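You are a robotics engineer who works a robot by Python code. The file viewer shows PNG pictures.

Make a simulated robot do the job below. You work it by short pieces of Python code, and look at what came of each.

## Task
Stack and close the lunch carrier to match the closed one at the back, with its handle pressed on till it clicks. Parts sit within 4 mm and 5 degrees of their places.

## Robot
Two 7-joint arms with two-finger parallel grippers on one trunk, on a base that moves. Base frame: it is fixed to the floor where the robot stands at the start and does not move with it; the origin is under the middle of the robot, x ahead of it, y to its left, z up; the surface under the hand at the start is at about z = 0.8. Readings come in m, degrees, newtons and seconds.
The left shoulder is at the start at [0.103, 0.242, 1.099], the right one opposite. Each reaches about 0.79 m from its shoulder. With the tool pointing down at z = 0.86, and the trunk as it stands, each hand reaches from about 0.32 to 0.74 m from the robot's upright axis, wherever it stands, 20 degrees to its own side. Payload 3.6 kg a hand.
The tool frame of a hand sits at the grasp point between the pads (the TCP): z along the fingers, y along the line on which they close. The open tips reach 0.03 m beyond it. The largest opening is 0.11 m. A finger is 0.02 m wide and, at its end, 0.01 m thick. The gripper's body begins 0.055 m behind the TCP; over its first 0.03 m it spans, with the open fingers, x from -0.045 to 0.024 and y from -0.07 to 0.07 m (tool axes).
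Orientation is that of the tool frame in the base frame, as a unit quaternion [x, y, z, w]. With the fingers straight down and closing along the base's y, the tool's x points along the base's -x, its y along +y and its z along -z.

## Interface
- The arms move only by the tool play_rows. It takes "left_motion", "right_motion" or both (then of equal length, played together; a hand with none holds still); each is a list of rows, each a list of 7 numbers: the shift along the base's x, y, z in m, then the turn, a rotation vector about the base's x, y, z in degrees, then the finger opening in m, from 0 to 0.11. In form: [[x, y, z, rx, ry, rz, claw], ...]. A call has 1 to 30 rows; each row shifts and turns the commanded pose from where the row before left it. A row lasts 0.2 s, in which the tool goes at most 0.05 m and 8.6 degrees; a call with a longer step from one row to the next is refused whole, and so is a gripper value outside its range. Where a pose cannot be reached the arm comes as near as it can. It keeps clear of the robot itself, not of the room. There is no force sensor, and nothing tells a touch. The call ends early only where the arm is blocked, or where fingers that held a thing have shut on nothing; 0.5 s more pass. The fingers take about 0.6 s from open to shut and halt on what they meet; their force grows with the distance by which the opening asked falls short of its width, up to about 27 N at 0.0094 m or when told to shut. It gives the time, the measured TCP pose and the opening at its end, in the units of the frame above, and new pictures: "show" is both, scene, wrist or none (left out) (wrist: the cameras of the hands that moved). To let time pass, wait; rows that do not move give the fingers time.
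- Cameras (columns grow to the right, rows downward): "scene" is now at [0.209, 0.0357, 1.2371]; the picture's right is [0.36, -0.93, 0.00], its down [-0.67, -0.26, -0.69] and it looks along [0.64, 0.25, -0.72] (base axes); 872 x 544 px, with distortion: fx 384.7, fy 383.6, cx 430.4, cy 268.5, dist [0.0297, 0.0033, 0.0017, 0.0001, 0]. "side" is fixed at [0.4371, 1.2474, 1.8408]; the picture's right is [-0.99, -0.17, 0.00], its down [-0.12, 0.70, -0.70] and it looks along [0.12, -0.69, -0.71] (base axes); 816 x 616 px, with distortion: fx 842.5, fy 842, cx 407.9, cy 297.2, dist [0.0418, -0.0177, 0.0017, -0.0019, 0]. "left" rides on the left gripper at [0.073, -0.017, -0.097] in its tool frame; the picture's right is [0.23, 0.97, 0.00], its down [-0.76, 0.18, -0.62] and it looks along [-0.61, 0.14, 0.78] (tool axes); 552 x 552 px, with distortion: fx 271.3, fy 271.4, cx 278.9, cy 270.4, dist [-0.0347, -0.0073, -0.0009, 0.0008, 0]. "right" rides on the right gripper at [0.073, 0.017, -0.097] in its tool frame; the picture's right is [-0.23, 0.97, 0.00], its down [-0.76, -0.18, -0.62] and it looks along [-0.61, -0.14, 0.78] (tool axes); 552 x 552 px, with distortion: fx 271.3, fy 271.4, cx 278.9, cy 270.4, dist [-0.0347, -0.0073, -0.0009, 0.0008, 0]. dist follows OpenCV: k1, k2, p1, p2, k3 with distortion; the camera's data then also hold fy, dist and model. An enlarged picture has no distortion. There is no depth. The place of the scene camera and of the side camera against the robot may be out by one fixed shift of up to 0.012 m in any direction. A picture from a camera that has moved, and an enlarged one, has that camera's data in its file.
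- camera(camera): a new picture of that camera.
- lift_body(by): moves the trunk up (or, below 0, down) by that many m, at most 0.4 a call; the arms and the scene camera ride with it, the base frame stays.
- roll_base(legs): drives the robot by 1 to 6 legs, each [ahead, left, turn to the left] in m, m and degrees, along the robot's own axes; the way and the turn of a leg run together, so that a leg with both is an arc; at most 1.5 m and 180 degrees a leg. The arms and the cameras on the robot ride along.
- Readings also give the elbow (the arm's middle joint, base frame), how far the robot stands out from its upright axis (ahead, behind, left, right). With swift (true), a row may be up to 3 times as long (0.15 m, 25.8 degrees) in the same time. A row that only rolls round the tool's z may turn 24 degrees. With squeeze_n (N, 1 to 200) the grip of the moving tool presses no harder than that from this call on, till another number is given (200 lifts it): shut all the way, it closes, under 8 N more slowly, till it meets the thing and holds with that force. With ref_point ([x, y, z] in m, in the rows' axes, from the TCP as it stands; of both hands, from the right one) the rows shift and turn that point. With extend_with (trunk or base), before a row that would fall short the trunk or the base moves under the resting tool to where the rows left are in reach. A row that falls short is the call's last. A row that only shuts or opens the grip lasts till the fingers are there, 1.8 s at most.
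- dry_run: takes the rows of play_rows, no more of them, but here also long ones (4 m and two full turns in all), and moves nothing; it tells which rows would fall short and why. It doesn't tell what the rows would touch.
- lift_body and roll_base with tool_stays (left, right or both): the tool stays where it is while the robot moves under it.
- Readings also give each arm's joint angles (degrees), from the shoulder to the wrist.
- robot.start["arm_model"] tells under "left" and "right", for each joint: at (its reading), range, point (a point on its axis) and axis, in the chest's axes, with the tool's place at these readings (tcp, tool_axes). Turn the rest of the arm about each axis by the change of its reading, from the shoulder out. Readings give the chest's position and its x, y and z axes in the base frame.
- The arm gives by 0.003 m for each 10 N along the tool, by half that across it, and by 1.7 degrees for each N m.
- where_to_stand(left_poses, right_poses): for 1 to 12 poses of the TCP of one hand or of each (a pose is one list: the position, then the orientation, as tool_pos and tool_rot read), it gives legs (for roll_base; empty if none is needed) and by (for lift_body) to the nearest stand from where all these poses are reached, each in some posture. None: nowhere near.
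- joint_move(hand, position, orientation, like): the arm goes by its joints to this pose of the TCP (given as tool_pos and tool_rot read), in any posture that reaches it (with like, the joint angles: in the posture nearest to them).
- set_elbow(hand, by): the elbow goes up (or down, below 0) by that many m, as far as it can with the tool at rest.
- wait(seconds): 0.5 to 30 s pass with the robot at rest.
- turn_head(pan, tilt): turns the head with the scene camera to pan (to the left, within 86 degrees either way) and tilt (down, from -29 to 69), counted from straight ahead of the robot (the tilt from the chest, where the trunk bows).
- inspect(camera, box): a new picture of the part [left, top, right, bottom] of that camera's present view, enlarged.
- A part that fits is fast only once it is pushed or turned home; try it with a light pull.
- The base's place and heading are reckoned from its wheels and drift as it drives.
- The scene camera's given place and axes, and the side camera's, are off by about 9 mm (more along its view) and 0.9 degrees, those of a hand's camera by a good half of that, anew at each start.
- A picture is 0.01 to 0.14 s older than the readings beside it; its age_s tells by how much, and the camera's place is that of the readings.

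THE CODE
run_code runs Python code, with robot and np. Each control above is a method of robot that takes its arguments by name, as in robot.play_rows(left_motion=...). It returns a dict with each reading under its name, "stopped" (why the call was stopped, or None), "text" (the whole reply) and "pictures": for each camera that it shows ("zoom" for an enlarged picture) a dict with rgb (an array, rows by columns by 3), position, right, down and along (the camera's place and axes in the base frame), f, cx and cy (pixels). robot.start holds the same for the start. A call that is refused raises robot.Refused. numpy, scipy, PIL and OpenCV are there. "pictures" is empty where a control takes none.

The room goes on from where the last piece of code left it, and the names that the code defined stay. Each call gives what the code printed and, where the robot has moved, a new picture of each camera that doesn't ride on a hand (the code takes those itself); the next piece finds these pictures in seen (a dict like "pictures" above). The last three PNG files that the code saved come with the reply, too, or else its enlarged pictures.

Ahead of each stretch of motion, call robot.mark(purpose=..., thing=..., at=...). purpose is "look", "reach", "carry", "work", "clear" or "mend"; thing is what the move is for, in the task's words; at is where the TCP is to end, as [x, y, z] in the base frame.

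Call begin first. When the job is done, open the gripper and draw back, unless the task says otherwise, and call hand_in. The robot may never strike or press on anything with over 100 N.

Request:
begin()

```text
The code runs in /workdir/runs/start0.
time_s: 0.0
left_tool_pos: [0.3103, 0.38, 1.0912]
left_tool_rot: [0.0, 1.0, 0.001, 0.002]
left_width: 0.1099
left_joint angles: [39.9, 133.7, -9.4, 129.8, 163.9, -98.3, 52.4]
left_elbow: [0.0323, 0.4699, 1.3007]
right_tool_pos: [0.4102, -0.0237, 1.1526]
right_tool_rot: [0.0, 1.0, 0.0, -0.001]
right_width: 0.1098
right_joint angles: [143.5, 16.2, -92.0, 95.1, -90.3, 117.6, -139.4]
right_elbow: [0.3403, -0.3007, 1.2962]
trunk travel left (down, up): [-0.216, 0.547]
robot x, y, heading: [-0.0027, 0.0011, 0.1]
stands out: [0.47, 0.272, 0.548, 0.357]
chest position: [0.0842, -0.0008, 1.1035]
chest axes: [[0.9725, 0.0, -0.2329], [0.0, 1.0, -0.0002], [0.2329, 0.0001, 0.9725]]
head pan, tilt: [21.4, 46.3]
at 0 s; pictures: scene, side
```

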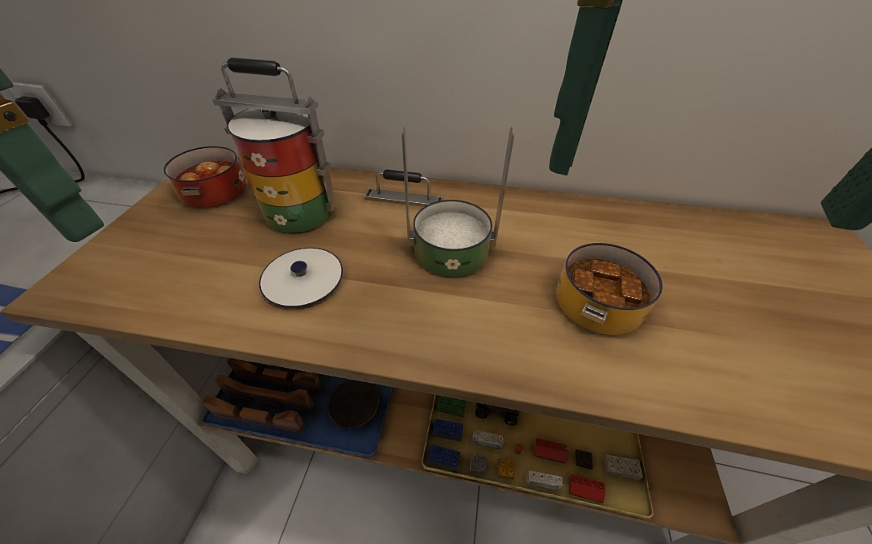

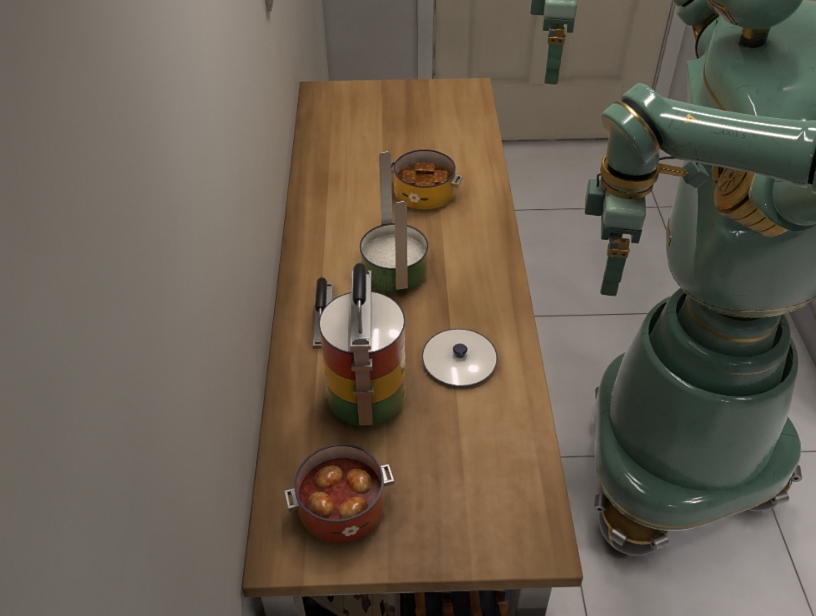

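```python
print(robot.start.keys())
print(robot.start['pictures'].keys())
for k,v in robot.start['pictures']['scene'].items():
    if k!='rgb': print(k,v)
from PIL import Image
def zoom(cam,box,name):
    r=robot.inspect(camera=cam,box=box)
    p=r['pictures']['zoom']
    Image.fromarray(p['rgb']).save(name+'.png')
    print(name,p['rgb'].shape,{k:v for k,v in p.items() if k!='rgb'})
    return p
z1=zoom('scene',[190,45,370,245],'z1')
z2=zoom('scene',[350,110,540,290],'z2')
z3=zoom('side',[300,250,430,440],'z3')
```

```text
dict_keys(['stopped', 'text', 'time_s', 'left_tool_pos', 'left_tool_rot', 'left_width', 'left_joint angles', 'left_elbow', 'right_tool_pos', 'right_tool_rot', 'right_width', 'right_joint angles', 'right_elbow', 'trunk travel left (down, up)', 'robot x, y, heading', 'stands out', 'chest position', 'chest axes', 'head pan, tilt', 'pictures', 'arm_model'])
dict_keys(['scene', 'right', 'left', 'side'])
position [0.209  0.0357 1.2371]
right [ 0.3648 -0.9311  0.    ]
down [-0.6737 -0.2639 -0.6903]
along [ 0.6427  0.2518 -0.7235]
f 384.7
cx 430.4
cy 268.5
fy 383.6
dist [0.0297 0.0033 0.0017 0.0001 0.    ]
model radial
age_s 0.038
z1 (545, 872, 3) {'position': array([0.209 , 0.0357, 1.2371]), 'right': array([ 0.3648, -0.9311,  0.    ]), 'down': array([-0.6737, -0.2639, -0.6903]), 'along': array([ 0.6427,  0.2518, -0.7235]), 'f': 1054.3, 'cx': 843.6, 'cy': 609.3, 'age_s': 0.038}
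z2 (545, 872, 3) {'position': array([0.209 , 0.0357, 1.2371]), 'right': array([ 0.3648, -0.9311,  0.    ]), 'down': array([-0.6737, -0.2639, -0.6903]), 'along': array([ 0.6427,  0.2518, -0.7235]), 'f': 1164.9, 'cx': 392.1, 'cy': 479.7, 'age_s': 0.038}
z3 (612, 816, 3) {'position': array([0.4371, 1.2474, 1.8408]), 'right': array([-0.9856, -0.1693,  0.    ]), 'down': array([-0.1201,  0.6993, -0.7046]), 'along': array([ 0.1193, -0.6945, -0.7096]), 'f': 2715.8, 'cx': 545.9, 'cy': 152.3, 'age_s': 0.082}
at 0 s; pictures: z1.png, z2.png, z3.png
```

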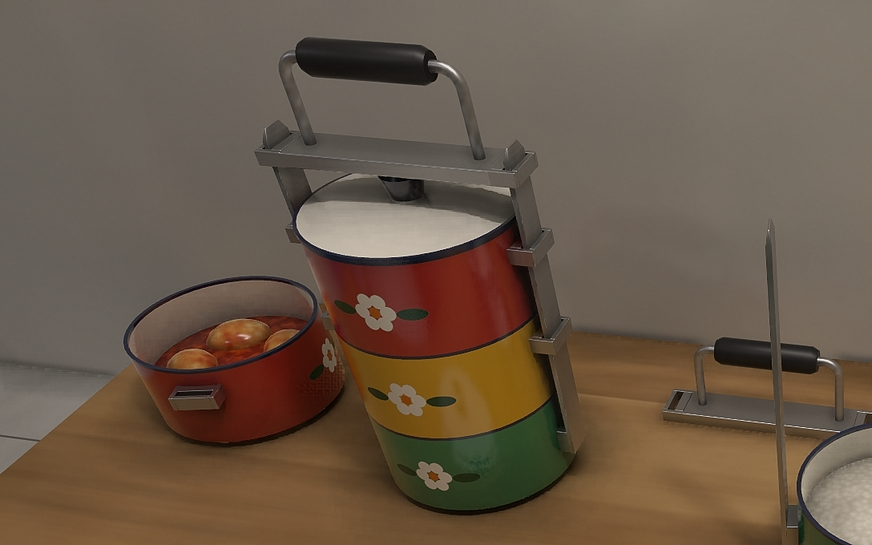

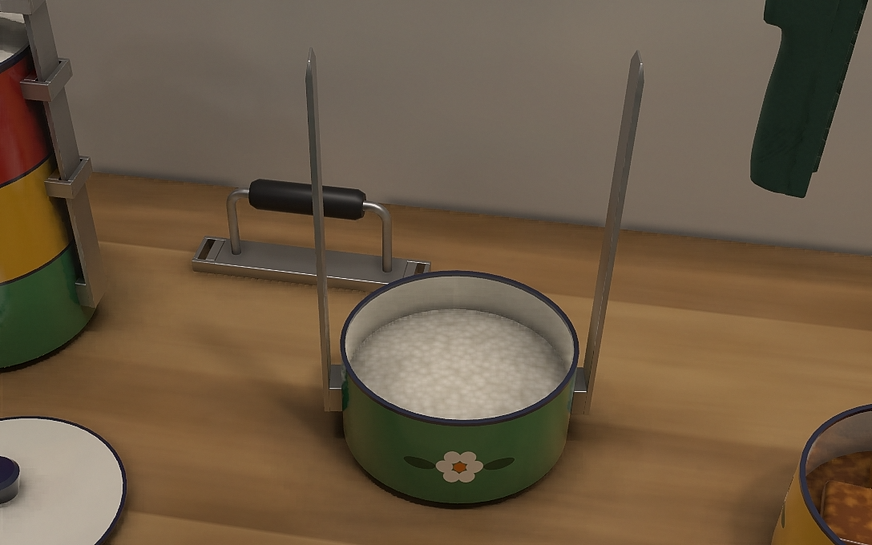

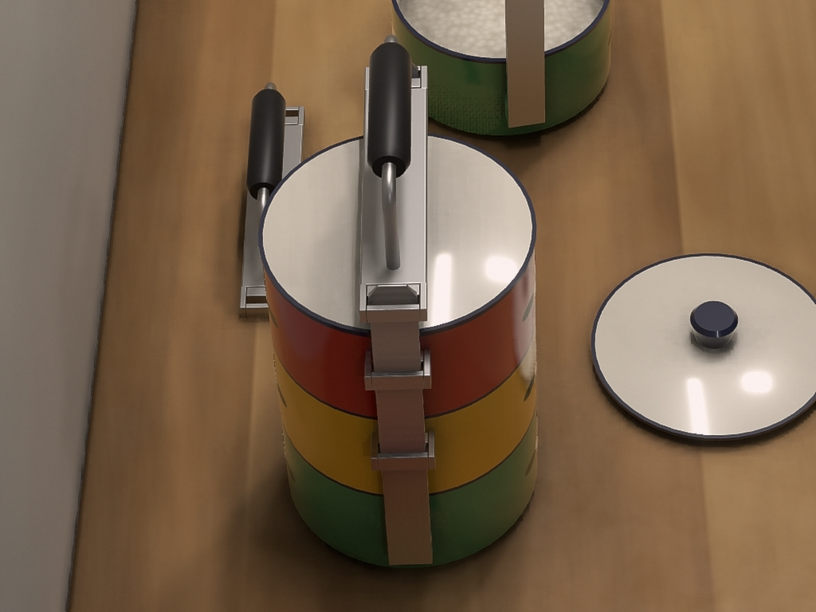

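```python
z4=zoom('side',[270,430,410,550],'z4')
z5=zoom('side',[345,135,475,300],'z5')
z6=zoom('scene',[540,230,680,345],'z6')
```

```text
z4 (612, 816, 3) {'position': array([0.4371, 1.2474, 1.8408]), 'right': array([-0.9856, -0.1693,  0.    ]), 'down': array([-0.1201,  0.6993, -0.7046]), 'along': array([ 0.1193, -0.6945, -0.7096]), 'f': 4323.4, 'cx': 754.6, 'cy': -679.4, 'age_s': 0.082}
z5 (612, 816, 3) {'position': array([0.4371, 1.2474, 1.8408]), 'right': array([-0.9856, -0.1693,  0.    ]), 'down': array([-0.1201,  0.6993, -0.7046]), 'along': array([ 0.1193, -0.6945, -0.7096]), 'f': 3124.5, 'cx': 400.0, 'cy': 601.5, 'age_s': 0.082}
z6 (545, 872, 3) {'position': array([0.209 , 0.0357, 1.2371]), 'right': array([ 0.3648, -0.9311,  0.    ]), 'down': array([-0.6737, -0.2639, -0.6903]), 'along': array([ 0.6427,  0.2518, -0.7235]), 'f': 1823.7, 'cx': -406.7, 'cy': 183.0, 'age_s': 0.038}
at 0 s; pictures: z4.png, z5.png, z6.png
```

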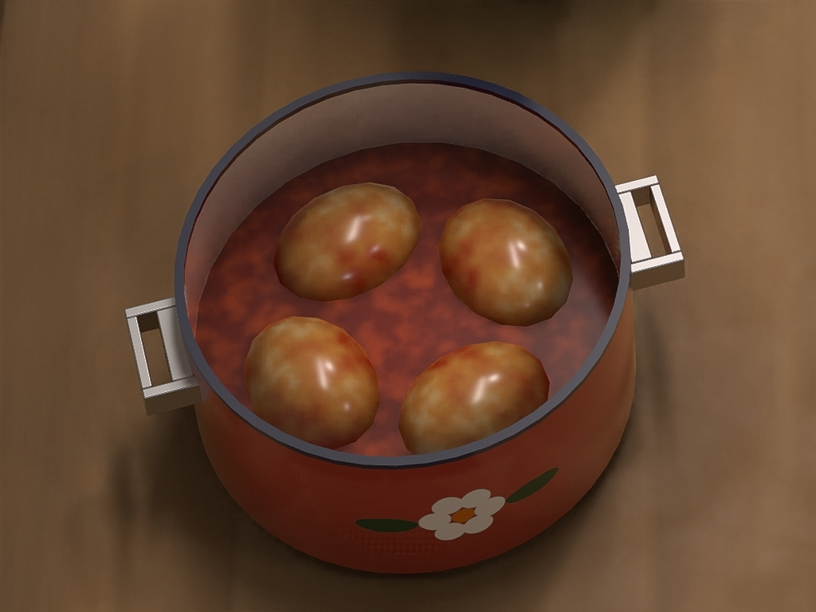

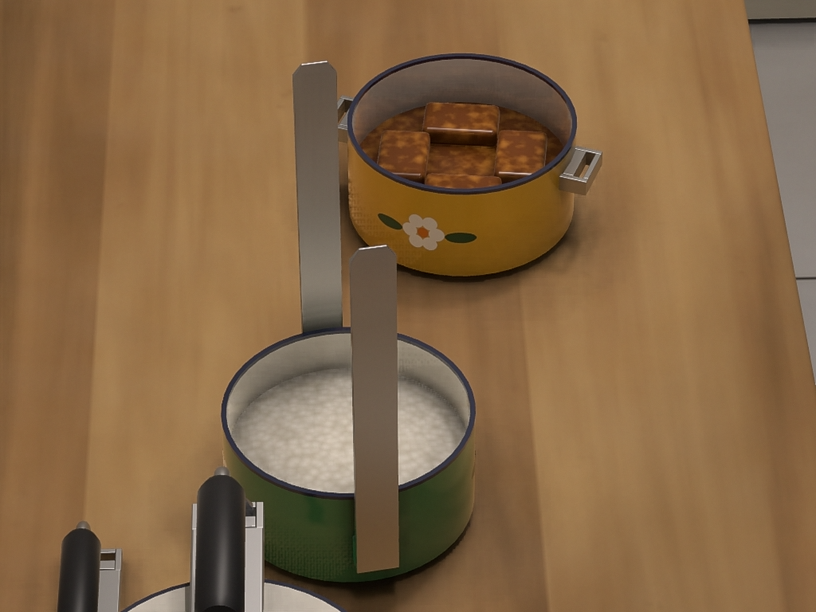

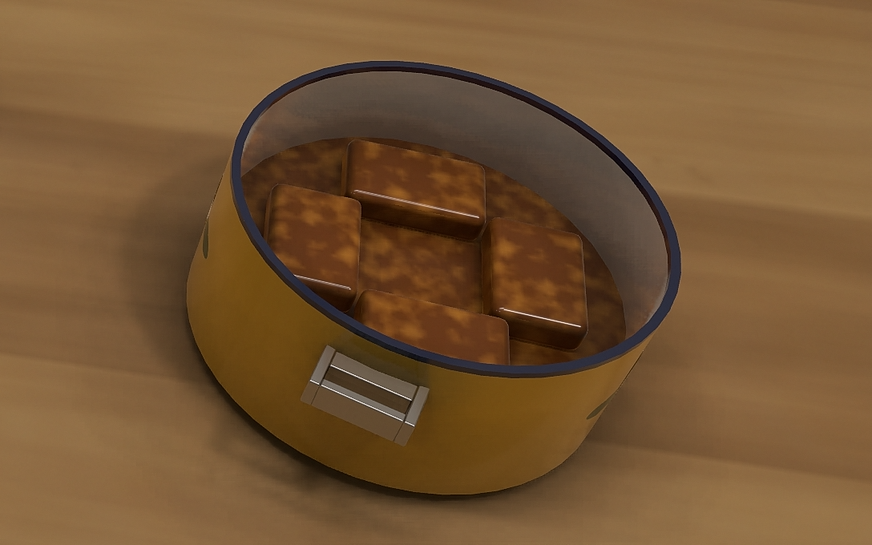

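```python
for h in ['left','right']:
    p=robot.camera(camera=h)['pictures'][h]
    Image.fromarray(p['rgb']).save(h+'.png')
    print({k:v for k,v in p.items() if k!='rgb'})
print(robot.start['arm_model'])
print(robot.start['text'])
```

```text
{'position': array([0.2359, 0.3635, 1.1877]), 'right': array([-0.2269,  0.9739,  0.0013]), 'down': array([0.7594, 0.1761, 0.6263]), 'along': array([ 0.6097,  0.1431, -0.7796]), 'f': 271.3, 'cx': 278.9, 'cy': 270.4, 'fy': 271.4, 'dist': array([-0.0347, -0.0073, -0.0009,  0.0008,  0.    ]), 'model': 'radial', 'age_s': 0.048}
{'position': array([ 0.3388, -0.0069,  1.2507]), 'right': array([ 2.271e-01,  9.739e-01, -2.000e-04]), 'down': array([ 0.7621, -0.1776,  0.6226]), 'along': array([ 0.6063, -0.1415, -0.7825]), 'f': 271.3, 'cx': 278.9, 'cy': 270.4, 'fy': 271.4, 'dist': array([-0.0347, -0.0073, -0.0009,  0.0008,  0.    ]), 'model': 'radial', 'age_s': 0.031}
{'left': {'at': [39.93, 133.66, -9.41, 129.83, 163.86, -98.29, 52.42], 'range': [[-66.0, 170.0], [-23.0, 147.0], [-147.0, 147.0], [2.0, 144.0], [-164.0, 164.0], [-164.0, 164.0], [-172.0, 172.0]], 'point': [[0.0194, 0.1735, 0.0002], [0.0194, 0.2415, 0.0002], [-0.0221, 0.3092, 0.0497], [-0.0947, 0.4705, 0.1812], [-0.004, 0.4541, 0.2104], [0.1768, 0.3804, 0.2256], [0.1898, 0.3805, 0.1722]], 'axis': [[0.0, -1.0, -0.0001], [0.7665, -0.0001, 0.6422], [0.4434, -0.7234, -0.5293], [0.3329, 0.6812, -0.652], [-0.9231, 0.3766, -0.0779], [-0.785, -0.5294, 0.3219], [-0.237, -0.0027, 0.9715]], 'slides': [False, False, False, False, False, False, False], 'tcp': [0.2218, 0.3809, 0.041], 'tool_axes': [[-0.9715, 0.0001, -0.237], [-0.0005, 1.0, 0.0027], [0.237, 0.0027, -0.9715]]}, 'right': {'at': [143.47, 16.18, -92.03, 95.06, -90.34, 117.57, -139.4], 'range': [[-66.0, 170.0], [-23.0, 147.0], [-147.0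, 147.0], [2.0, 144.0], [-164.0, 164.0], [-164.0, 164.0], [-172.0, 172.0]], 'point': [[0.0194, -0.1738, 0.0001], [0.0194, -0.2419, 0.0001], [0.0729, -0.268, 0.0724], [0.2034, -0.3009, 0.2469], [0.2336, -0.2161, 0.2822], [0.2616, -0.0241, 0.3084], [0.2744, -0.0241, 0.255]], 'axis': [[0.0, -1.0, -0.0001], [0.8038, 0.0001, -0.5949], [0.5714, -0.2787, 0.7719], [-0.7974, 0.0339, 0.6025], [0.143, 0.9806, 0.1341], [-0.4321, 0.6575, -0.6173], [0.2324, 0.0003, -0.9726]], 'slides': [False, False, False, False, False, False, False], 'tcp': [0.3058, -0.024, 0.1236], 'tool_axes': [[-0.9726, -0.0003, -0.2324], [-0.0004, 1.0, 0.0002], [0.2324, 0.0003, -0.9726]]}}
time_s: 0.0
left_tool_pos: [0.3103, 0.38, 1.0912]
left_tool_rot: [0.0, 1.0, 0.001, 0.002]
left_width: 0.1099
left_joint angles: [39.9, 133.7, -9.4, 129.8, 163.9, -98.3, 52.4]
left_elbow: [0.0323, 0.4699, 1.3007]
right_tool_pos: [0.4102, -0.0237, 1.1526]
right_tool_rot: [0.0, 1.0, 0.0, -0.001]
right_width: 0.1098
right_joint angles: [143.5, 16.2, -92.0, 95.1, -90.3, 117.6, -139.4]
right_elbow: [0.3403, -0.3007, 1.2962]
trunk travel left (down, up): [-0.216, 0.547]
robot x, y, heading: [-0.0027, 0.0011, 0.1]
stands out: [0.47, 0.272, 0.548, 0.357]
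chest position: [0.0842, -0.0008, 1.1035]
chest axes: [[0.9725, 0.0, -0.2329], [0.0, 1.0, -0.0002], [0.2329, 0.0001, 0.9725]]
head pan, tilt: [21.4, 46.3]
at 0 s; pictures: left.png, right.png
```

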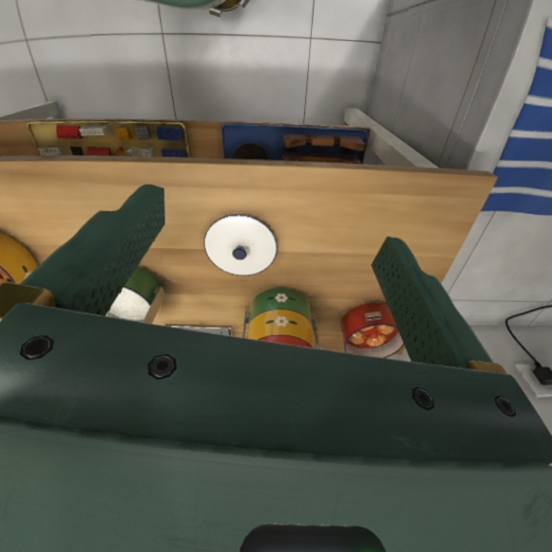

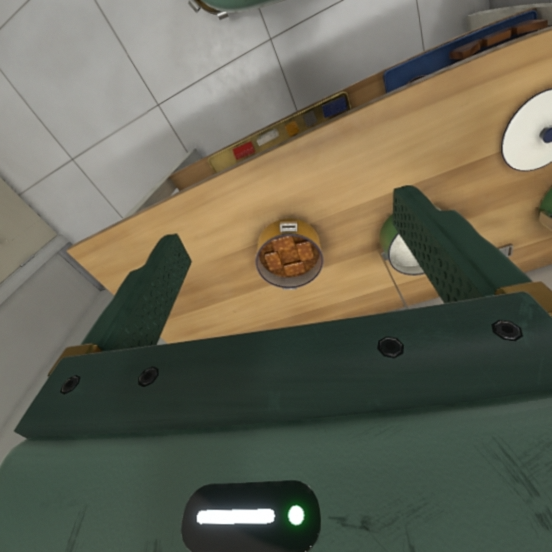

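```python
import cv2, pickle
from scipy.spatial.transform import Rotation as Rot
from scipy.optimize import least_squares
def Kd(p):
    K=np.array([[p['f'],0,p['cx']],[0,p.get('fy',p['f']),p['cy']],[0,0,1.]])
    return K,np.array(p.get('dist',np.zeros(5)),float)
def Rc(p):
    R=np.array([p['right'],p['down'],p['along']],float).T
    U,_,Vt=np.linalg.svd(R); return U@Vt
def ray(p,uv):
    K,d=Kd(p)
    n=cv2.undistortPoints(np.array(uv,float).reshape(-1,1,2),K,d).reshape(-1,2)
    v=np.c_[n,np.ones(len(n))]@Rc(p).T
    v/=np.linalg.norm(v,axis=1)[:,None]
    return np.array(p['position'],float), v if np.ndim(uv)>1 else v[0]
def proj(p,X):
    K,d=Kd(p); X=np.array(X,float)
    Xc=(X.reshape(-1,3)-p['position'])@Rc(p)
    uv=cv2.projectPoints(Xc,np.zeros(3),np.zeros(3),K,d)[0].reshape(-1,2)
    return uv if X.ndim>1 else uv[0]
def onz(p,uv,z):
    o,v=ray(p,uv); v=np.atleast_2d(v)
    X=o+v*((z-o[2])/v[:,2])[:,None]
    return X if np.ndim(uv)>1 else X[0]
def tri(*obs):
    A=np.zeros((3,3));b=np.zeros(3);rs=[]
    for p,uv in obs:
        o,v=ray(p,uv);M=np.eye(3)-np.outer(v,v);A+=M;b+=M@o;rs.append((o,M))
    X=np.linalg.solve(A,b)
    return X.round(4),[round(float(np.linalg.norm(M@(X-o))),4) for o,M in rs]
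np.set_printoptions(precision=4,suppress=True,linewidth=160)
print('tipL',tri((z2,(311,48)),(z5,(373,247))))
print('tipR',tri((z2,(638,52)),(z5,(314,63))))
print('botL',tri((z2,(328,411)),(z5,(378,571))))
print('ylug',tri((z6,(366,390)),(z5,(582,165))))
S0=robot.start['pictures']
print('knob',tri((S0['scene'],(299,266)),(z3,(714,317))), tri((S0['scene'],(299,266)),(S0['left'],(240,253))))
print('rlug',tri((z1,(195,392)),(z4,(652,222))))
pl=zoom('left',[90,200,420,370],'pl')
pr=zoom('right',[240,195,440,320],'pr')
z7=zoom('scene',[245,235,360,320],'z7')
```

```text
tipL (array([0.6227, 0.2334, 1.014 ]), [0.0001, 0.0001])
tipR (array([0.6718, 0.1081, 1.013 ]), [0.0008, 0.0008])
botL (array([0.6199, 0.231 , 0.8176]), [0.0032, 0.0032])
ylug (array([ 0.5623, -0.0499,  0.8488]), [0.0035, 0.0035])
knob (array([0.5052, 0.3582, 0.8307]), [0.0005, 0.0005]) (array([0.5028, 0.3599, 0.8261]), [0.0042, 0.0042])
rlug (array([0.5751, 0.6174, 0.8522]), [0.0024, 0.0024])
pl (552, 552, 3) {'position': array([0.2359, 0.3635, 1.1877]), 'right': array([-0.2269,  0.9739,  0.0013]), 'down': array([0.7594, 0.1761, 0.6263]), 'along': array([ 0.6097,  0.1431, -0.7796]), 'f': 443.4, 'cx': 317.7, 'cy': 250.8, 'age_s': 0.048}
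pr (552, 552, 3) {'position': array([ 0.3388, -0.0069,  1.2507]), 'right': array([ 0.2271,  0.9739, -0.0002]), 'down': array([ 0.7621, -0.1776,  0.6226]), 'along': array([ 0.6063, -0.1415, -0.7825]), 'f': 739.0, 'cx': 106.4, 'cy': 311.4, 'age_s': 0.031}
z7 (545, 872, 3) {'position': array([0.209 , 0.0357, 1.2371]), 'right': array([ 0.3648, -0.9311,  0.    ]), 'down': array([-0.6737, -0.2639, -0.6903]), 'along': array([ 0.6427,  0.2518, -0.7235]), 'f': 2463.8, 'cx': 1250.6, 'cy': 214.9, 'age_s': 0.038}
at 0 s; pictures: pl.png, pr.png, z7.png
```

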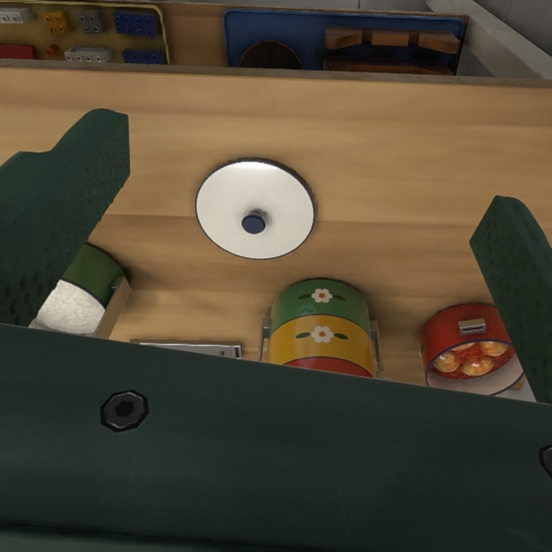

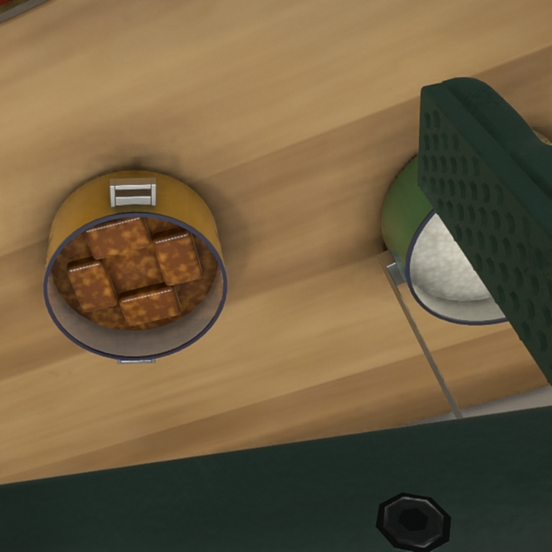

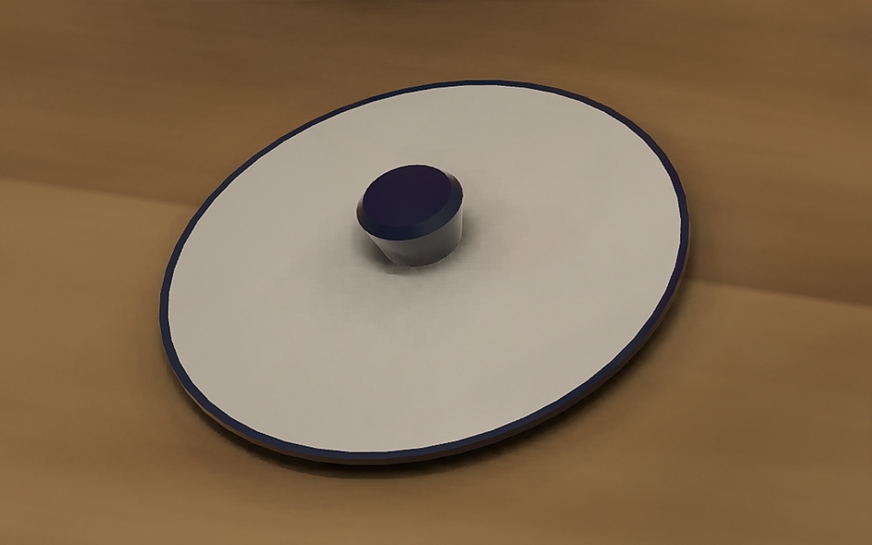

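```python
z8=zoom('scene',[355,160,450,215],'z8')
z9=zoom('scene',[205,50,330,145],'z9')
z10=zoom('side',[300,255,400,355],'z10')
```

```text
z8 (545, 872, 3) {'position': array([0.209 , 0.0357, 1.2371]), 'right': array([ 0.3648, -0.9311,  0.    ]), 'down': array([-0.6737, -0.2639, -0.6903]), 'along': array([ 0.6427,  0.2518, -0.7235]), 'f': 3535.2, 'cx': 691.9, 'cy': 1018.2, 'age_s': 0.038}
z9 (545, 872, 3) {'position': array([0.209 , 0.0357, 1.2371]), 'right': array([ 0.3648, -0.9311,  0.    ]), 'down': array([-0.6737, -0.2639, -0.6903]), 'along': array([ 0.6427,  0.2518, -0.7235]), 'f': 2215.1, 'cx': 1363.2, 'cy': 1250.8, 'age_s': 0.038}
z10 (612, 816, 3) {'position': array([0.4371, 1.2474, 1.8408]), 'right': array([-0.9856, -0.1693,  0.    ]), 'down': array([-0.1201,  0.6993, -0.7046]), 'along': array([ 0.1193, -0.6945, -0.7096]), 'f': 5152.3, 'cx': 761.4, 'cy': 258.4, 'age_s': 0.082}
at 0 s; pictures: z8.png, z9.png, z10.png
```

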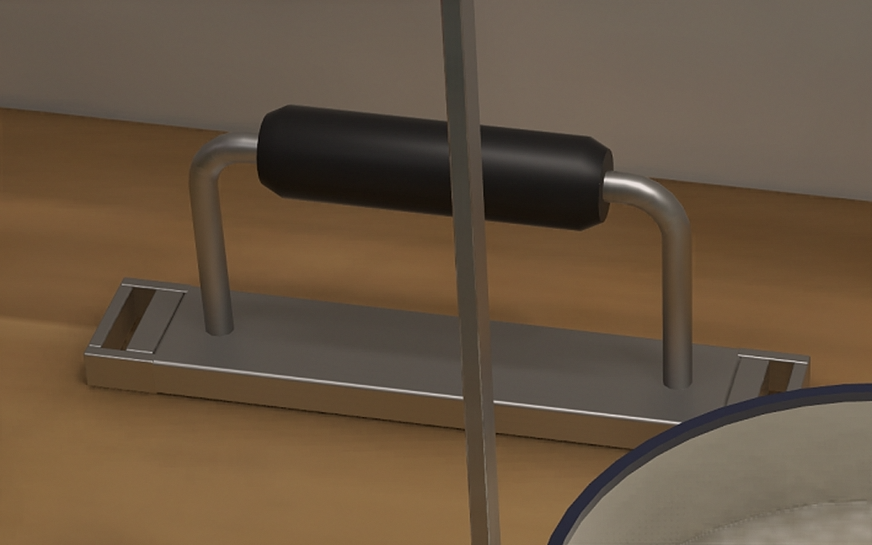

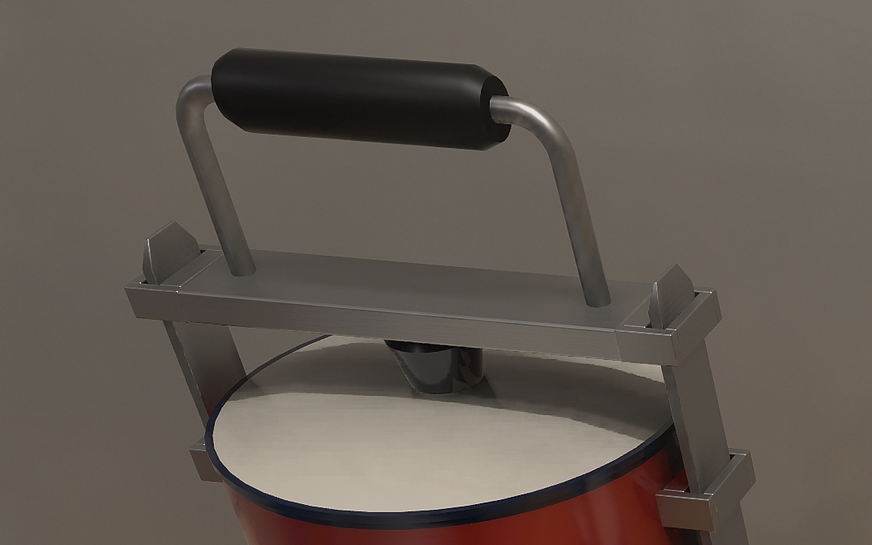

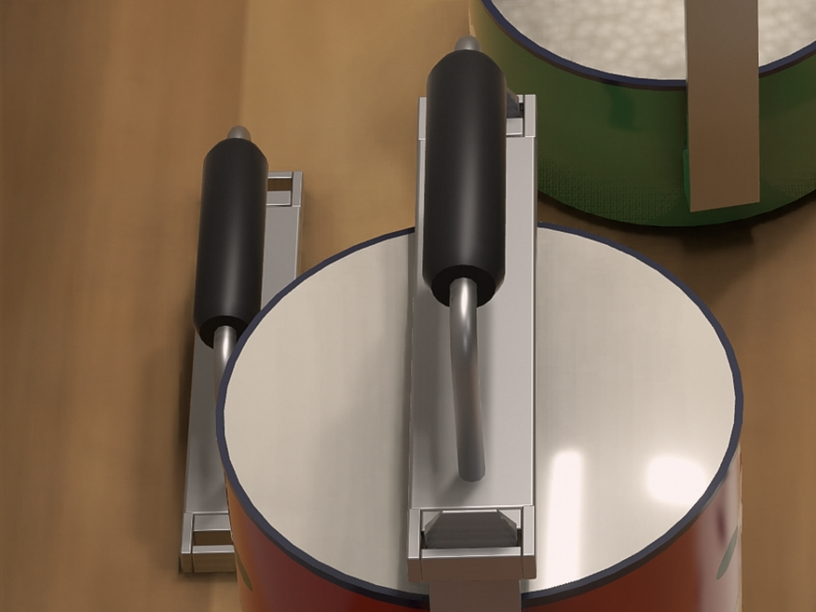

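```python
from scipy.ndimage import map_coordinates
def zq(cam,box):
    return robot.inspect(camera=cam,box=box)['pictures']['zoom']
def fitcirc(P):
    A=np.c_[2*P[:,:2],np.ones(len(P))];b=(P[:,:2]**2).sum(1)
    s=np.linalg.lstsq(A,b,rcond=None)[0]
    return s[:2],np.sqrt(s[2]+s[0]**2+s[1]**2)
def blue(rgb):
    a=rgb.astype(float)+4
    return a[...,2]/ (0.5*(a[...,0]+a[...,1]))
def ridge(p,uv,w=10,thr=1.08,vmax=150):
    # uv: closed curve guess; returns centres of the dark blue band
    B=cv2.GaussianBlur(blue(p['rgb']),(0,0),0.7); V=p['rgb'].astype(float).mean(2)
    t=np.roll(uv,-1,0)-np.roll(uv,1,0);t/=np.linalg.norm(t,axis=1)[:,None];n=np.c_[t[:,1],-t[:,0]]
    s=np.arange(-w,w+.01,.25);out=[];H,W=B.shape
    for a,b in zip(uv,n):
        q=a+s[:,None]*b
        if q.min()<0 or q[:,0].max()>W-1 or q[:,1].max()>H-1: continue
        m=(map_coordinates(B,[q[:,1],q[:,0]],order=1)>thr)&(map_coordinates(V,[q[:,1],q[:,0]],order=1)<vmax)
        i=np.where(m)[0]
        if len(i)<4 or i[0]==0 or i[-1]==len(s)-1 or i[-1]-i[0]+1>len(i)+4: continue
        out.append(a+b*(s[i[0]]+s[i[-1]])/2)
    return np.array(out)
def ell(pts,n=120):
    (cx,cy),(a,b),an=cv2.fitEllipse(np.array(pts,np.float32));t=np.linspace(0,2*np.pi,n,endpoint=False);an=np.radians(an)
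    x=a/2*np.cos(t);y=b/2*np.sin(t)
    return np.c_[cx+x*np.cos(an)-y*np.sin(an),cy+x*np.sin(an)+y*np.cos(an)]
def rim(p,guess,w=10,**k):
    q=ridge(p,ell(guess),w,**k)
    for th in (3,1.5):
        e=ell(q,3000);d=np.linalg.norm(q[:,None]-e[None],axis=2).min(1);q=q[d<th]
    return q
RIM=[('scene','G',z2,[(344,350),(380,292),(455,273),(540,298),(577,350),(540,405),(460,422),(380,402)]),
('side','G',z5,[(224,410),(260,352),(345,329),(430,349),(474,410),(430,474),(345,496),(262,472)]),
('side','Y',z5,[(350,122),(385,73),(460,56),(540,74),(575,122),(540,172),(465,190),(385,171)]),
('scene','Y',z6,[(237,170),(280,92),(385,65),(520,97),(630,180),(675,275),(630,346),(515,372),(380,340),(280,268)]),
('side','R',z4,[(181,275),(240,145),(410,77),(560,132),(625,260),(570,385),(390,461),(240,408)]),
('right','Y',pr,[(46,285),(75,232),(135,214),(200,235),(226,285),(200,335),(135,358),(72,336)]),
('scene','L',z7,[(164,310),(230,180),(370,100),(490,82),(620,118),(685,220),(630,345),(510,428),(370,457),(230,420)]),
('side','L',z3,[(594,345),(625,283),(710,255),(790,280),(800,410),(715,436),(630,412)]),
('left','L',pl,[(196,205),(213,172),(253,160),(298,176),(315,212),(298,246),(257,259),(212,241)]),
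('side','M',z10,[(221,415),(290,283),(415,230),(540,226),(670,273),(739,400),(670,540),(530,596),(300,557)]),
]
rims=[];ims=[]
for cam,o,p,g in RIM:
    q=rim(p,g,w=14 if p['f']>1500 else 7); rims.append((cam,o,p,q))
    z={'L':0.807,'M':0.975}.get(o,0.86)
    c,r=fitcirc(onz(p,q,z)); print(cam,o,len(q),c,r)
    im=p['rgb'].copy()
    for u in q: cv2.circle(im,(int(round(u[0])),int(round(u[1]))),2,(0,255,0),-1)
    ims.append(cv2.resize(im,(400,300),interpolation=cv2.INTER_AREA))
ims+= [ims[0]*0]*2
Image.fromarray(np.vstack([np.hstack(ims[i:i+4]) for i in (0,4,8)])).save('rims.png')
```

```text
scene G 110 [0.6459 0.1708] 0.05852478477402123
side G 102 [0.6478 0.166 ] 0.05858365503993742
side Y 98 [ 0.6302 -0.0664] 0.058584116252550826
scene Y 120 [ 0.6244 -0.0615] 0.058761916065733756
side R 81 [0.6342 0.6466] 0.05868869767991733
right Y 111 [ 0.6296 -0.0555] 0.059139444893004975
scene L 120 [0.5074 0.3624] 0.059986974272452476
Traceback (most recent call last):
  File "code6", line 47, in <module>
    q=rim(p,g,w=14 if p['f']>1500 else 7); rims.append((cam,o,p,q))
  File "code6", line 32, in rim
    e=ell(q,3000);d=np.linalg.norm(q[:,None]-e[None],axis=2).min(1);q=q[d<th]
  File "code6", line 26, in ell
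    (cx,cy),(a,b),an=cv2.fitEllipse(np.array(pts,np.float32));t=np.linspace(0,2*np.pi,n,endpoint=False);an=np.radians(an)
                     ~~~~~~~~~~~~~~^^^^^^^^^^^^^^^^^^^^^^^^^^
cv2.error: OpenCV(4.12.0) /io/opencv/modules/imgproc/src/shapedescr.cpp:356: error: (-215:Assertion failed) n >= 0 && (depth == CV_32F || depth == CV_32S) in function 'fitEllipseNoDirect'
at 0 s; pictures: none, as the robot has not moved
```

```python
z11=zq('side',[415,320,505,395]);Image.fromarray(z11['rgb']).save('z11.png')
def circ(c,r,z,n=120):
    t=np.linspace(0,2*np.pi,n,endpoint=False);return np.c_[c[0]+r*np.cos(t),c[1]+r*np.sin(t),np.full(n,z)]
RIM[7]=('side','L',z11,proj(z11,onz(z3,RIM[7][3],0.807)))
rims=[];ims=[]
for cam,o,p,g in RIM:
    try: q=rim(p,g,w=14 if p['f']>1500 else 7,thr=1.04)
    except Exception as e: print('fail',cam,o);continue
    rims.append((cam,o,p,q))
    z={'L':0.807,'M':0.975}.get(o,0.86)
    c,r=fitcirc(onz(p,q,z)); print(cam,o,len(q),c,r)
    im=p['rgb'].copy()
    for u in q: cv2.circle(im,(int(round(u[0])),int(round(u[1]))),2,(0,255,0),-1)
    ims.append(cv2.resize(im,(400,300),interpolation=cv2.INTER_AREA))
ims+= [ims[0]*0]*4
Image.fromarray(np.vstack([np.hstack(ims[i:i+4]) for i in (0,4,8)])).save('rims.png')
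t1=zq('scene',[390,115,530,150]);t2=zq('side',[365,140,425,215])
Image.fromarray(np.vstack([t1['rgb'][:,:872],np.pad(t2['rgb'],((0,0),(0,56),(0,0)))])).save('tips.png')
```

```text
scene G 120 [0.6459 0.1708] 0.058508327881997786
side G 104 [0.6477 0.166 ] 0.05856037637277846
side Y 118 [ 0.6301 -0.0665] 0.058633445027538415
scene Y 119 [ 0.6243 -0.0615] 0.058760457575016474
side R 115 [0.6343 0.6467] 0.058630941118458214
right Y 118 [ 0.6296 -0.0555] 0.05913633258218667
scene L 120 [0.5074 0.3624] 0.05997933625879818
side L 120 [0.5057 0.3541] 0.06001901185876996
fail left L
side M 99 [0.6387 0.4577] 0.05982237182597915
at 0 s; pictures: z11.png, rims.png, tips.png
```

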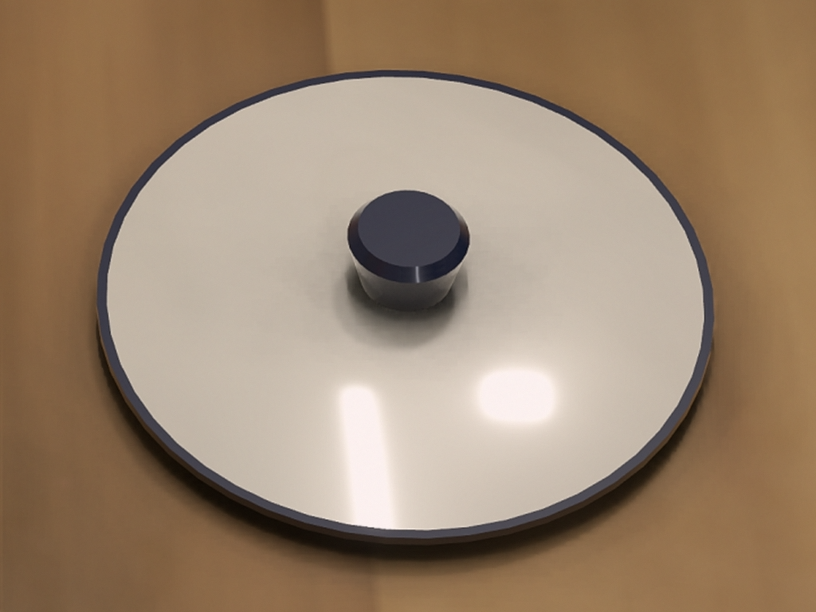

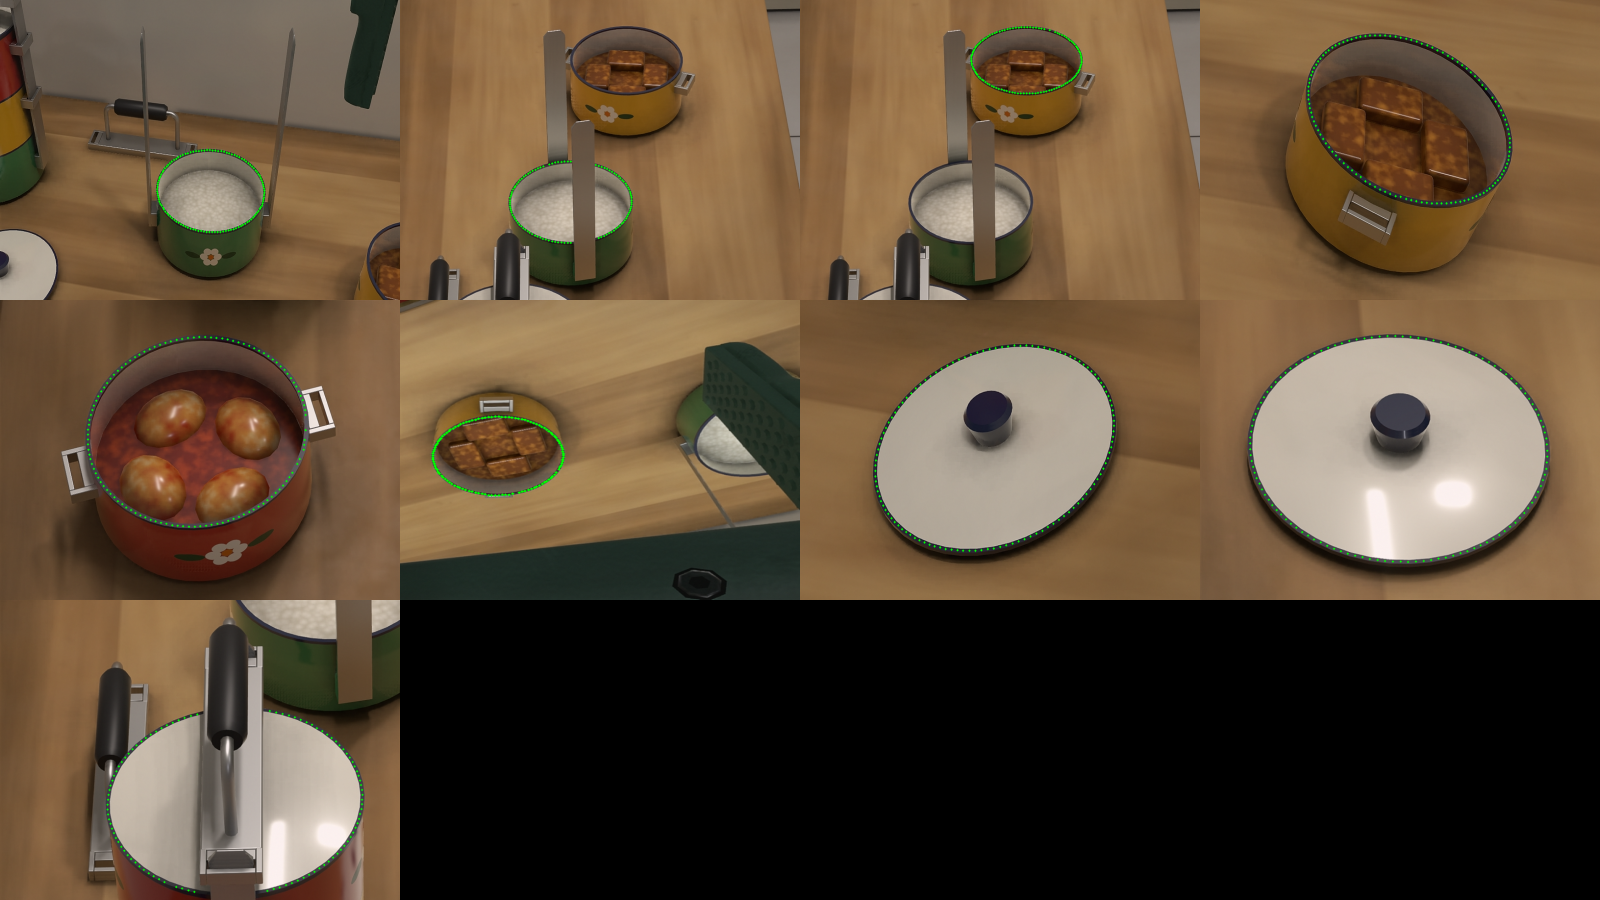

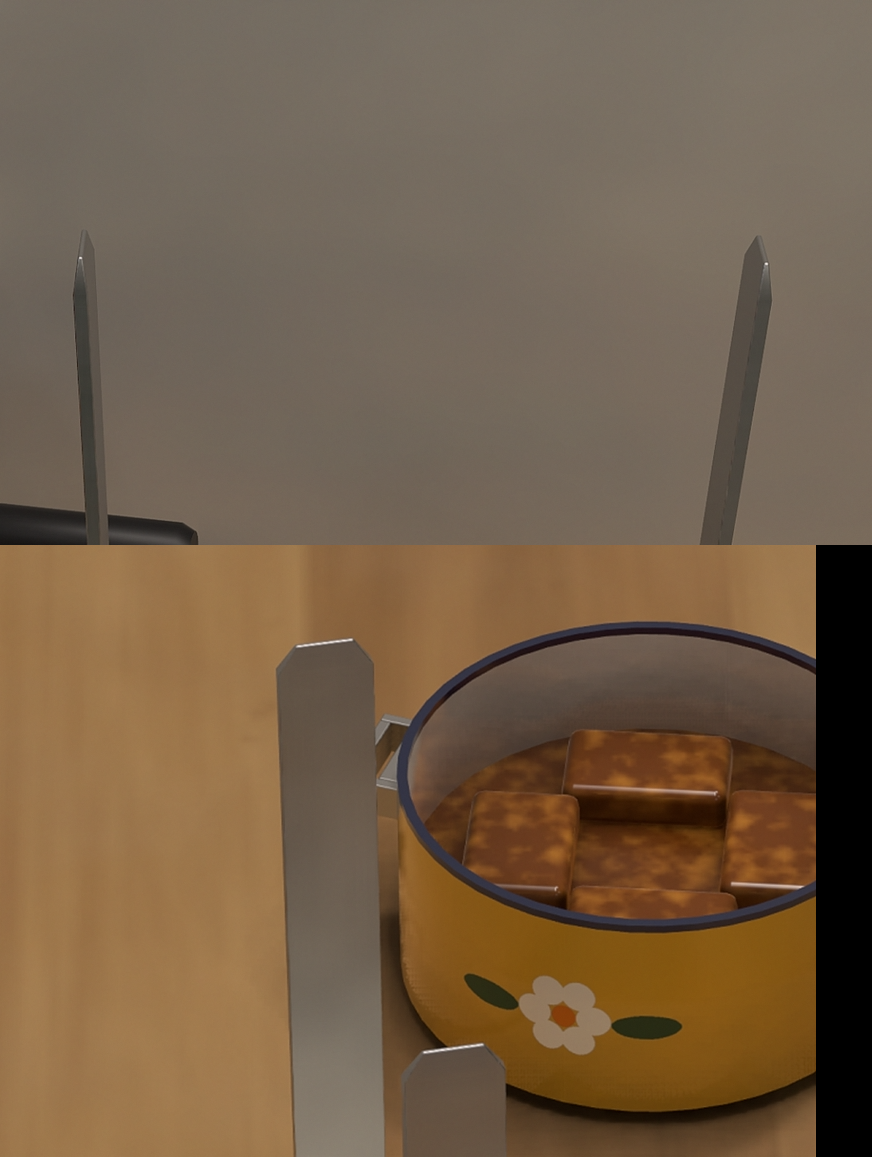

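```python
CAMS=['scene','side','left','right']
CORR={c:np.zeros(6) for c in CAMS}
def cp(p,cam,C=None):
    c=(C or CORR)[cam];R=Rc(p);R2=R@Rot.from_rotvec(c[3:]).as_matrix()
    q=dict(p);q['position']=p['position']+R@c[:3];q['right'],q['down'],q['along']=R2.T
    return q
PTS=[('scene','tLf',t1,(84,230)),('scene','tLn',t1,(80,258)),('scene','tRf',t1,(758,236)),('scene','tRn',t1,(767,264)),
('side','tRf',t2,(297,101)),('side','tRn',t2,(352,95)),('side','tLf',t2,(423,507)),('side','tLn',t2,(483,500)),
('scene','hLf',z8,(124,278)),('side','hLf',z10,(181,556)),
('scene','mLn',z9,(125,285)),('side','mLn',z10,(535,555)),('scene','mRn',z9,(674,334)),('side','mRn',z10,(536,95)),('scene','mRf',z9,(716,289)),('side','mRf',z10,(419,98)),
('scene','knob',z7,(408,197)),('side','knob',z11,(409,228)),('left','knob',pl,(253,224))]
def BA(rims,PTS,verbose=True):
    objs=sorted({o for _,o,_,_ in rims});names=sorted({n for _,n,_,_ in PTS})
    grp=lambda o:{'L':1,'M':2}.get(o,0)
    x0=[np.zeros(24),[0.86,0.807,0.975,0.0586,0.06]]
    for o in objs:
        cam,_,p,q=[r for r in rims if r[1]==o][0];x0.append(fitcirc(onz(p,q,x0[1][grp(o)]))[0])
    for n in names: x0.append(tri(*[(p,u) for _,m,p,u in PTS if m==n])[0])
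    x0=np.concatenate(x0)
    def un(x):
        C={c:x[6*i:6*i+6] for i,c in enumerate(CAMS)}
        O={o:x[29+2*i:31+2*i] for i,o in enumerate(objs)};k=29+2*len(objs)
        P={n:x[k+3*i:k+3*i+3] for i,n in enumerate(names)}
        return C,x[24:27],x[27:29],O,P
    def res(x,show=False):
        C,zs,rs,O,P=un(x);out=[]
        for c in CAMS:
            s=1 if c in('scene','side') else .55
            out.append(C[c]/(s*np.array([.005,.005,.007,.009,.009,.009])))
        for cam,o,p,q in rims:
            X=onz(cp(p,cam,C),q,zs[grp(o)]);e=np.linalg.norm(X[:,:2]-O[o],axis=1)-rs[min(grp(o),1)]
            out.append(e/0.0003/np.sqrt(len(q)/8))
            if show: print(cam,o,'rms mm %.2f'%(1e3*np.sqrt((e**2).mean())),end='; ')
        for cam,n,p,u in PTS:
            o,v=ray(cp(p,cam,C),u);e=np.cross(P[n]-o,v);out.append(e/0.0005)
            if show: print(cam,n,'%.2f'%(1e3*np.linalg.norm(e)),end='; ')
        for g in (['tLf','tLn','tRf','tRn'],['mLn','mRn','mRf']):
            z=np.array([P[n][2] for n in g]);out.append((z-z.mean())/0.0003)
        out.append((np.mean([P[n][:2] for n in ['tLf','tLn','tRf','tRn']],0)-O['G'])/0.0003)
        return np.concatenate(out)
    s=least_squares(res,x0,x_scale=0.001)
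    if verbose: res(s.x,True);print()
    return un(s.x)
C,zs,rs,O,P=BA(rims,PTS);CORR=C
for d in (C,O,P):
    for k,v in d.items():print(k,v)
print(zs,rs)
```

```text
scene G rms mm 0.17; side G rms mm 0.16; side Y rms mm 0.15; scene Y rms mm 0.19; side R rms mm 0.14; right Y rms mm 0.21; scene L rms mm 0.07; side L rms mm 0.06; side M rms mm 0.12; scene tLf 0.02; scene tLn 0.08; scene tRf 0.06; scene tRn 0.12; side tRf 0.09; side tRn 0.14; side tLf 0.09; side tLn 0.02; scene hLf 0.30; side hLf 0.30; scene mLn 0.26; side mLn 0.11; scene mRn 0.37; side mRn 0.40; scene mRf 0.14; side mRf 0.09; scene knob 0.07; side knob 0.10; left knob 0.10; 
scene [ 0.0012  0.0017  0.0004  0.0045 -0.008  -0.0088]
side [ 0.0011  0.0005  0.0012 -0.0014  0.0022  0.0082]
left [ 0.0006  0.0029  0.0005 -0.0042  0.0009 -0.0006]
right [-0.001  -0.0019 -0.0003  0.0025 -0.0029 -0.0012]
G [0.6411 0.1735]
L [0.5018 0.3616]
M [0.6343 0.4613]
R [0.6316 0.6503]
Y [ 0.622  -0.0565]
hLf [0.7398 0.3772 0.8122]
knob [0.5016 0.3612 0.8316]
mLn [0.6073 0.5282 1.0049]
mRf [0.6618 0.3916 1.0048]
mRn [0.6351 0.386  1.0048]
tLf [0.6226 0.2381 1.0138]
tLn [0.6117 0.234  1.0138]
tRf [0.6704 0.113  1.0139]
tRn [0.6598 0.1087 1.0138]
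[0.8644 0.8117 0.9773] [0.0582 0.0595]
at 0 s; pictures: none, as the robot has not moved
```

```python
sc=lambda p:cp(p,'scene');sd=lambda p:cp(p,'side')
ang=lambda v:np.degrees(np.arctan2(v[1],v[0]))
tL=(P['tLf']+P['tLn'])/2;tR=(P['tRf']+P['tRn'])/2;print('tips',tL,tR,np.linalg.norm(tL-tR),ang(tL-tR))
z12=zq('side',[385,140,470,215]);Image.fromarray(z12['rgb']).save('z12.png')
z13=zq('scene',[158,138,252,215]);Image.fromarray(z13['rgb']).save('z13.png')
z14=zq('right',[245,210,335,300]);Image.fromarray(z14['rgb']).save('z14.png')
for z in (0.852,0.855,0.858):
    X=onz(sd(z4),[(657,177),(684,259),(125,311),(144,399)],z);print(z,X.mean(0),ang(X[2:].mean(0)-X[:2].mean(0)),np.linalg.norm(X[2:].mean(0)-X[:2].mean(0)),np.linalg.norm(X[0]-X[1]))
X=onz(sd(z4),[(631,191),(650,186),(671,253),(652,258),(135,317),(157,311),(173,380),(151,386)],0.855);print(X,np.linalg.norm(np.diff(X,axis=0),axis=1),np.linalg.norm(X[:4].mean(0)-X[4:].mean(0)))
X=onz(sc(z8),[(85,349),(124,278),(810,356),(133,287),(156,289),(127,349),(103,346)],0.8122);print(X,np.linalg.norm(np.diff(X,axis=0),axis=1),ang(X[1]-X[2]))
print(onz(sd(z10),[(302,172),(181,556)],0.8122))
print('grip ends',tri((sc(z8),(259,148)),(sd(z10),(224,333))),tri((sc(z9),(214,89)),(sd(z10),(463,287))))
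```

```text
tips [0.6172 0.236  1.0138] [0.6651 0.1109 1.0138] 0.13404434320697595 110.95906480467849
0.852 [0.6315 0.6497 0.852 ] 25.85318249828999 0.14484558052333046 0.026646320889138538
0.855 [0.6309 0.6515 0.855 ] 25.853182498290046 0.14440560732929186 0.026565381816861765
0.858 [0.6303 0.6533 0.858 ] 25.853182498289996 0.1439656341352533 0.026484442744584842
[[0.5778 0.6135 0.855 ]
 [0.5731 0.6112 0.855 ]
 [0.5639 0.6307 0.855 ]
 [0.5685 0.633  0.855 ]
 [0.6987 0.6721 0.855 ]
 [0.6935 0.6695 0.855 ]
 [0.6841 0.6886 0.855 ]
 [0.6893 0.6913 0.855 ]] [0.0053 0.0216 0.0052 0.1359 0.0059 0.0213 0.0058] 0.13389303840520872
[[0.715  0.3726 0.8122]
 [0.7401 0.3772 0.8122]
 [0.7682 0.2351 0.8122]
 [0.738  0.3739 0.8122]
 [0.7391 0.3692 0.8122]
 [0.7182 0.3646 0.8122]
 [0.7172 0.3697 0.8122]] [0.0256 0.1448 0.1421 0.0049 0.0214 0.0051] 101.15509520469236
[[0.7404 0.2299 0.8122]
 [0.7395 0.3775 0.8122]]
grip ends (array([0.7334, 0.3376, 0.8571]), [0.0005, 0.0005]) (array([0.6268, 0.4955, 1.0499]), [0.0014, 0.0014])
at 0 s; pictures: z12.png, z13.png, z14.png
```

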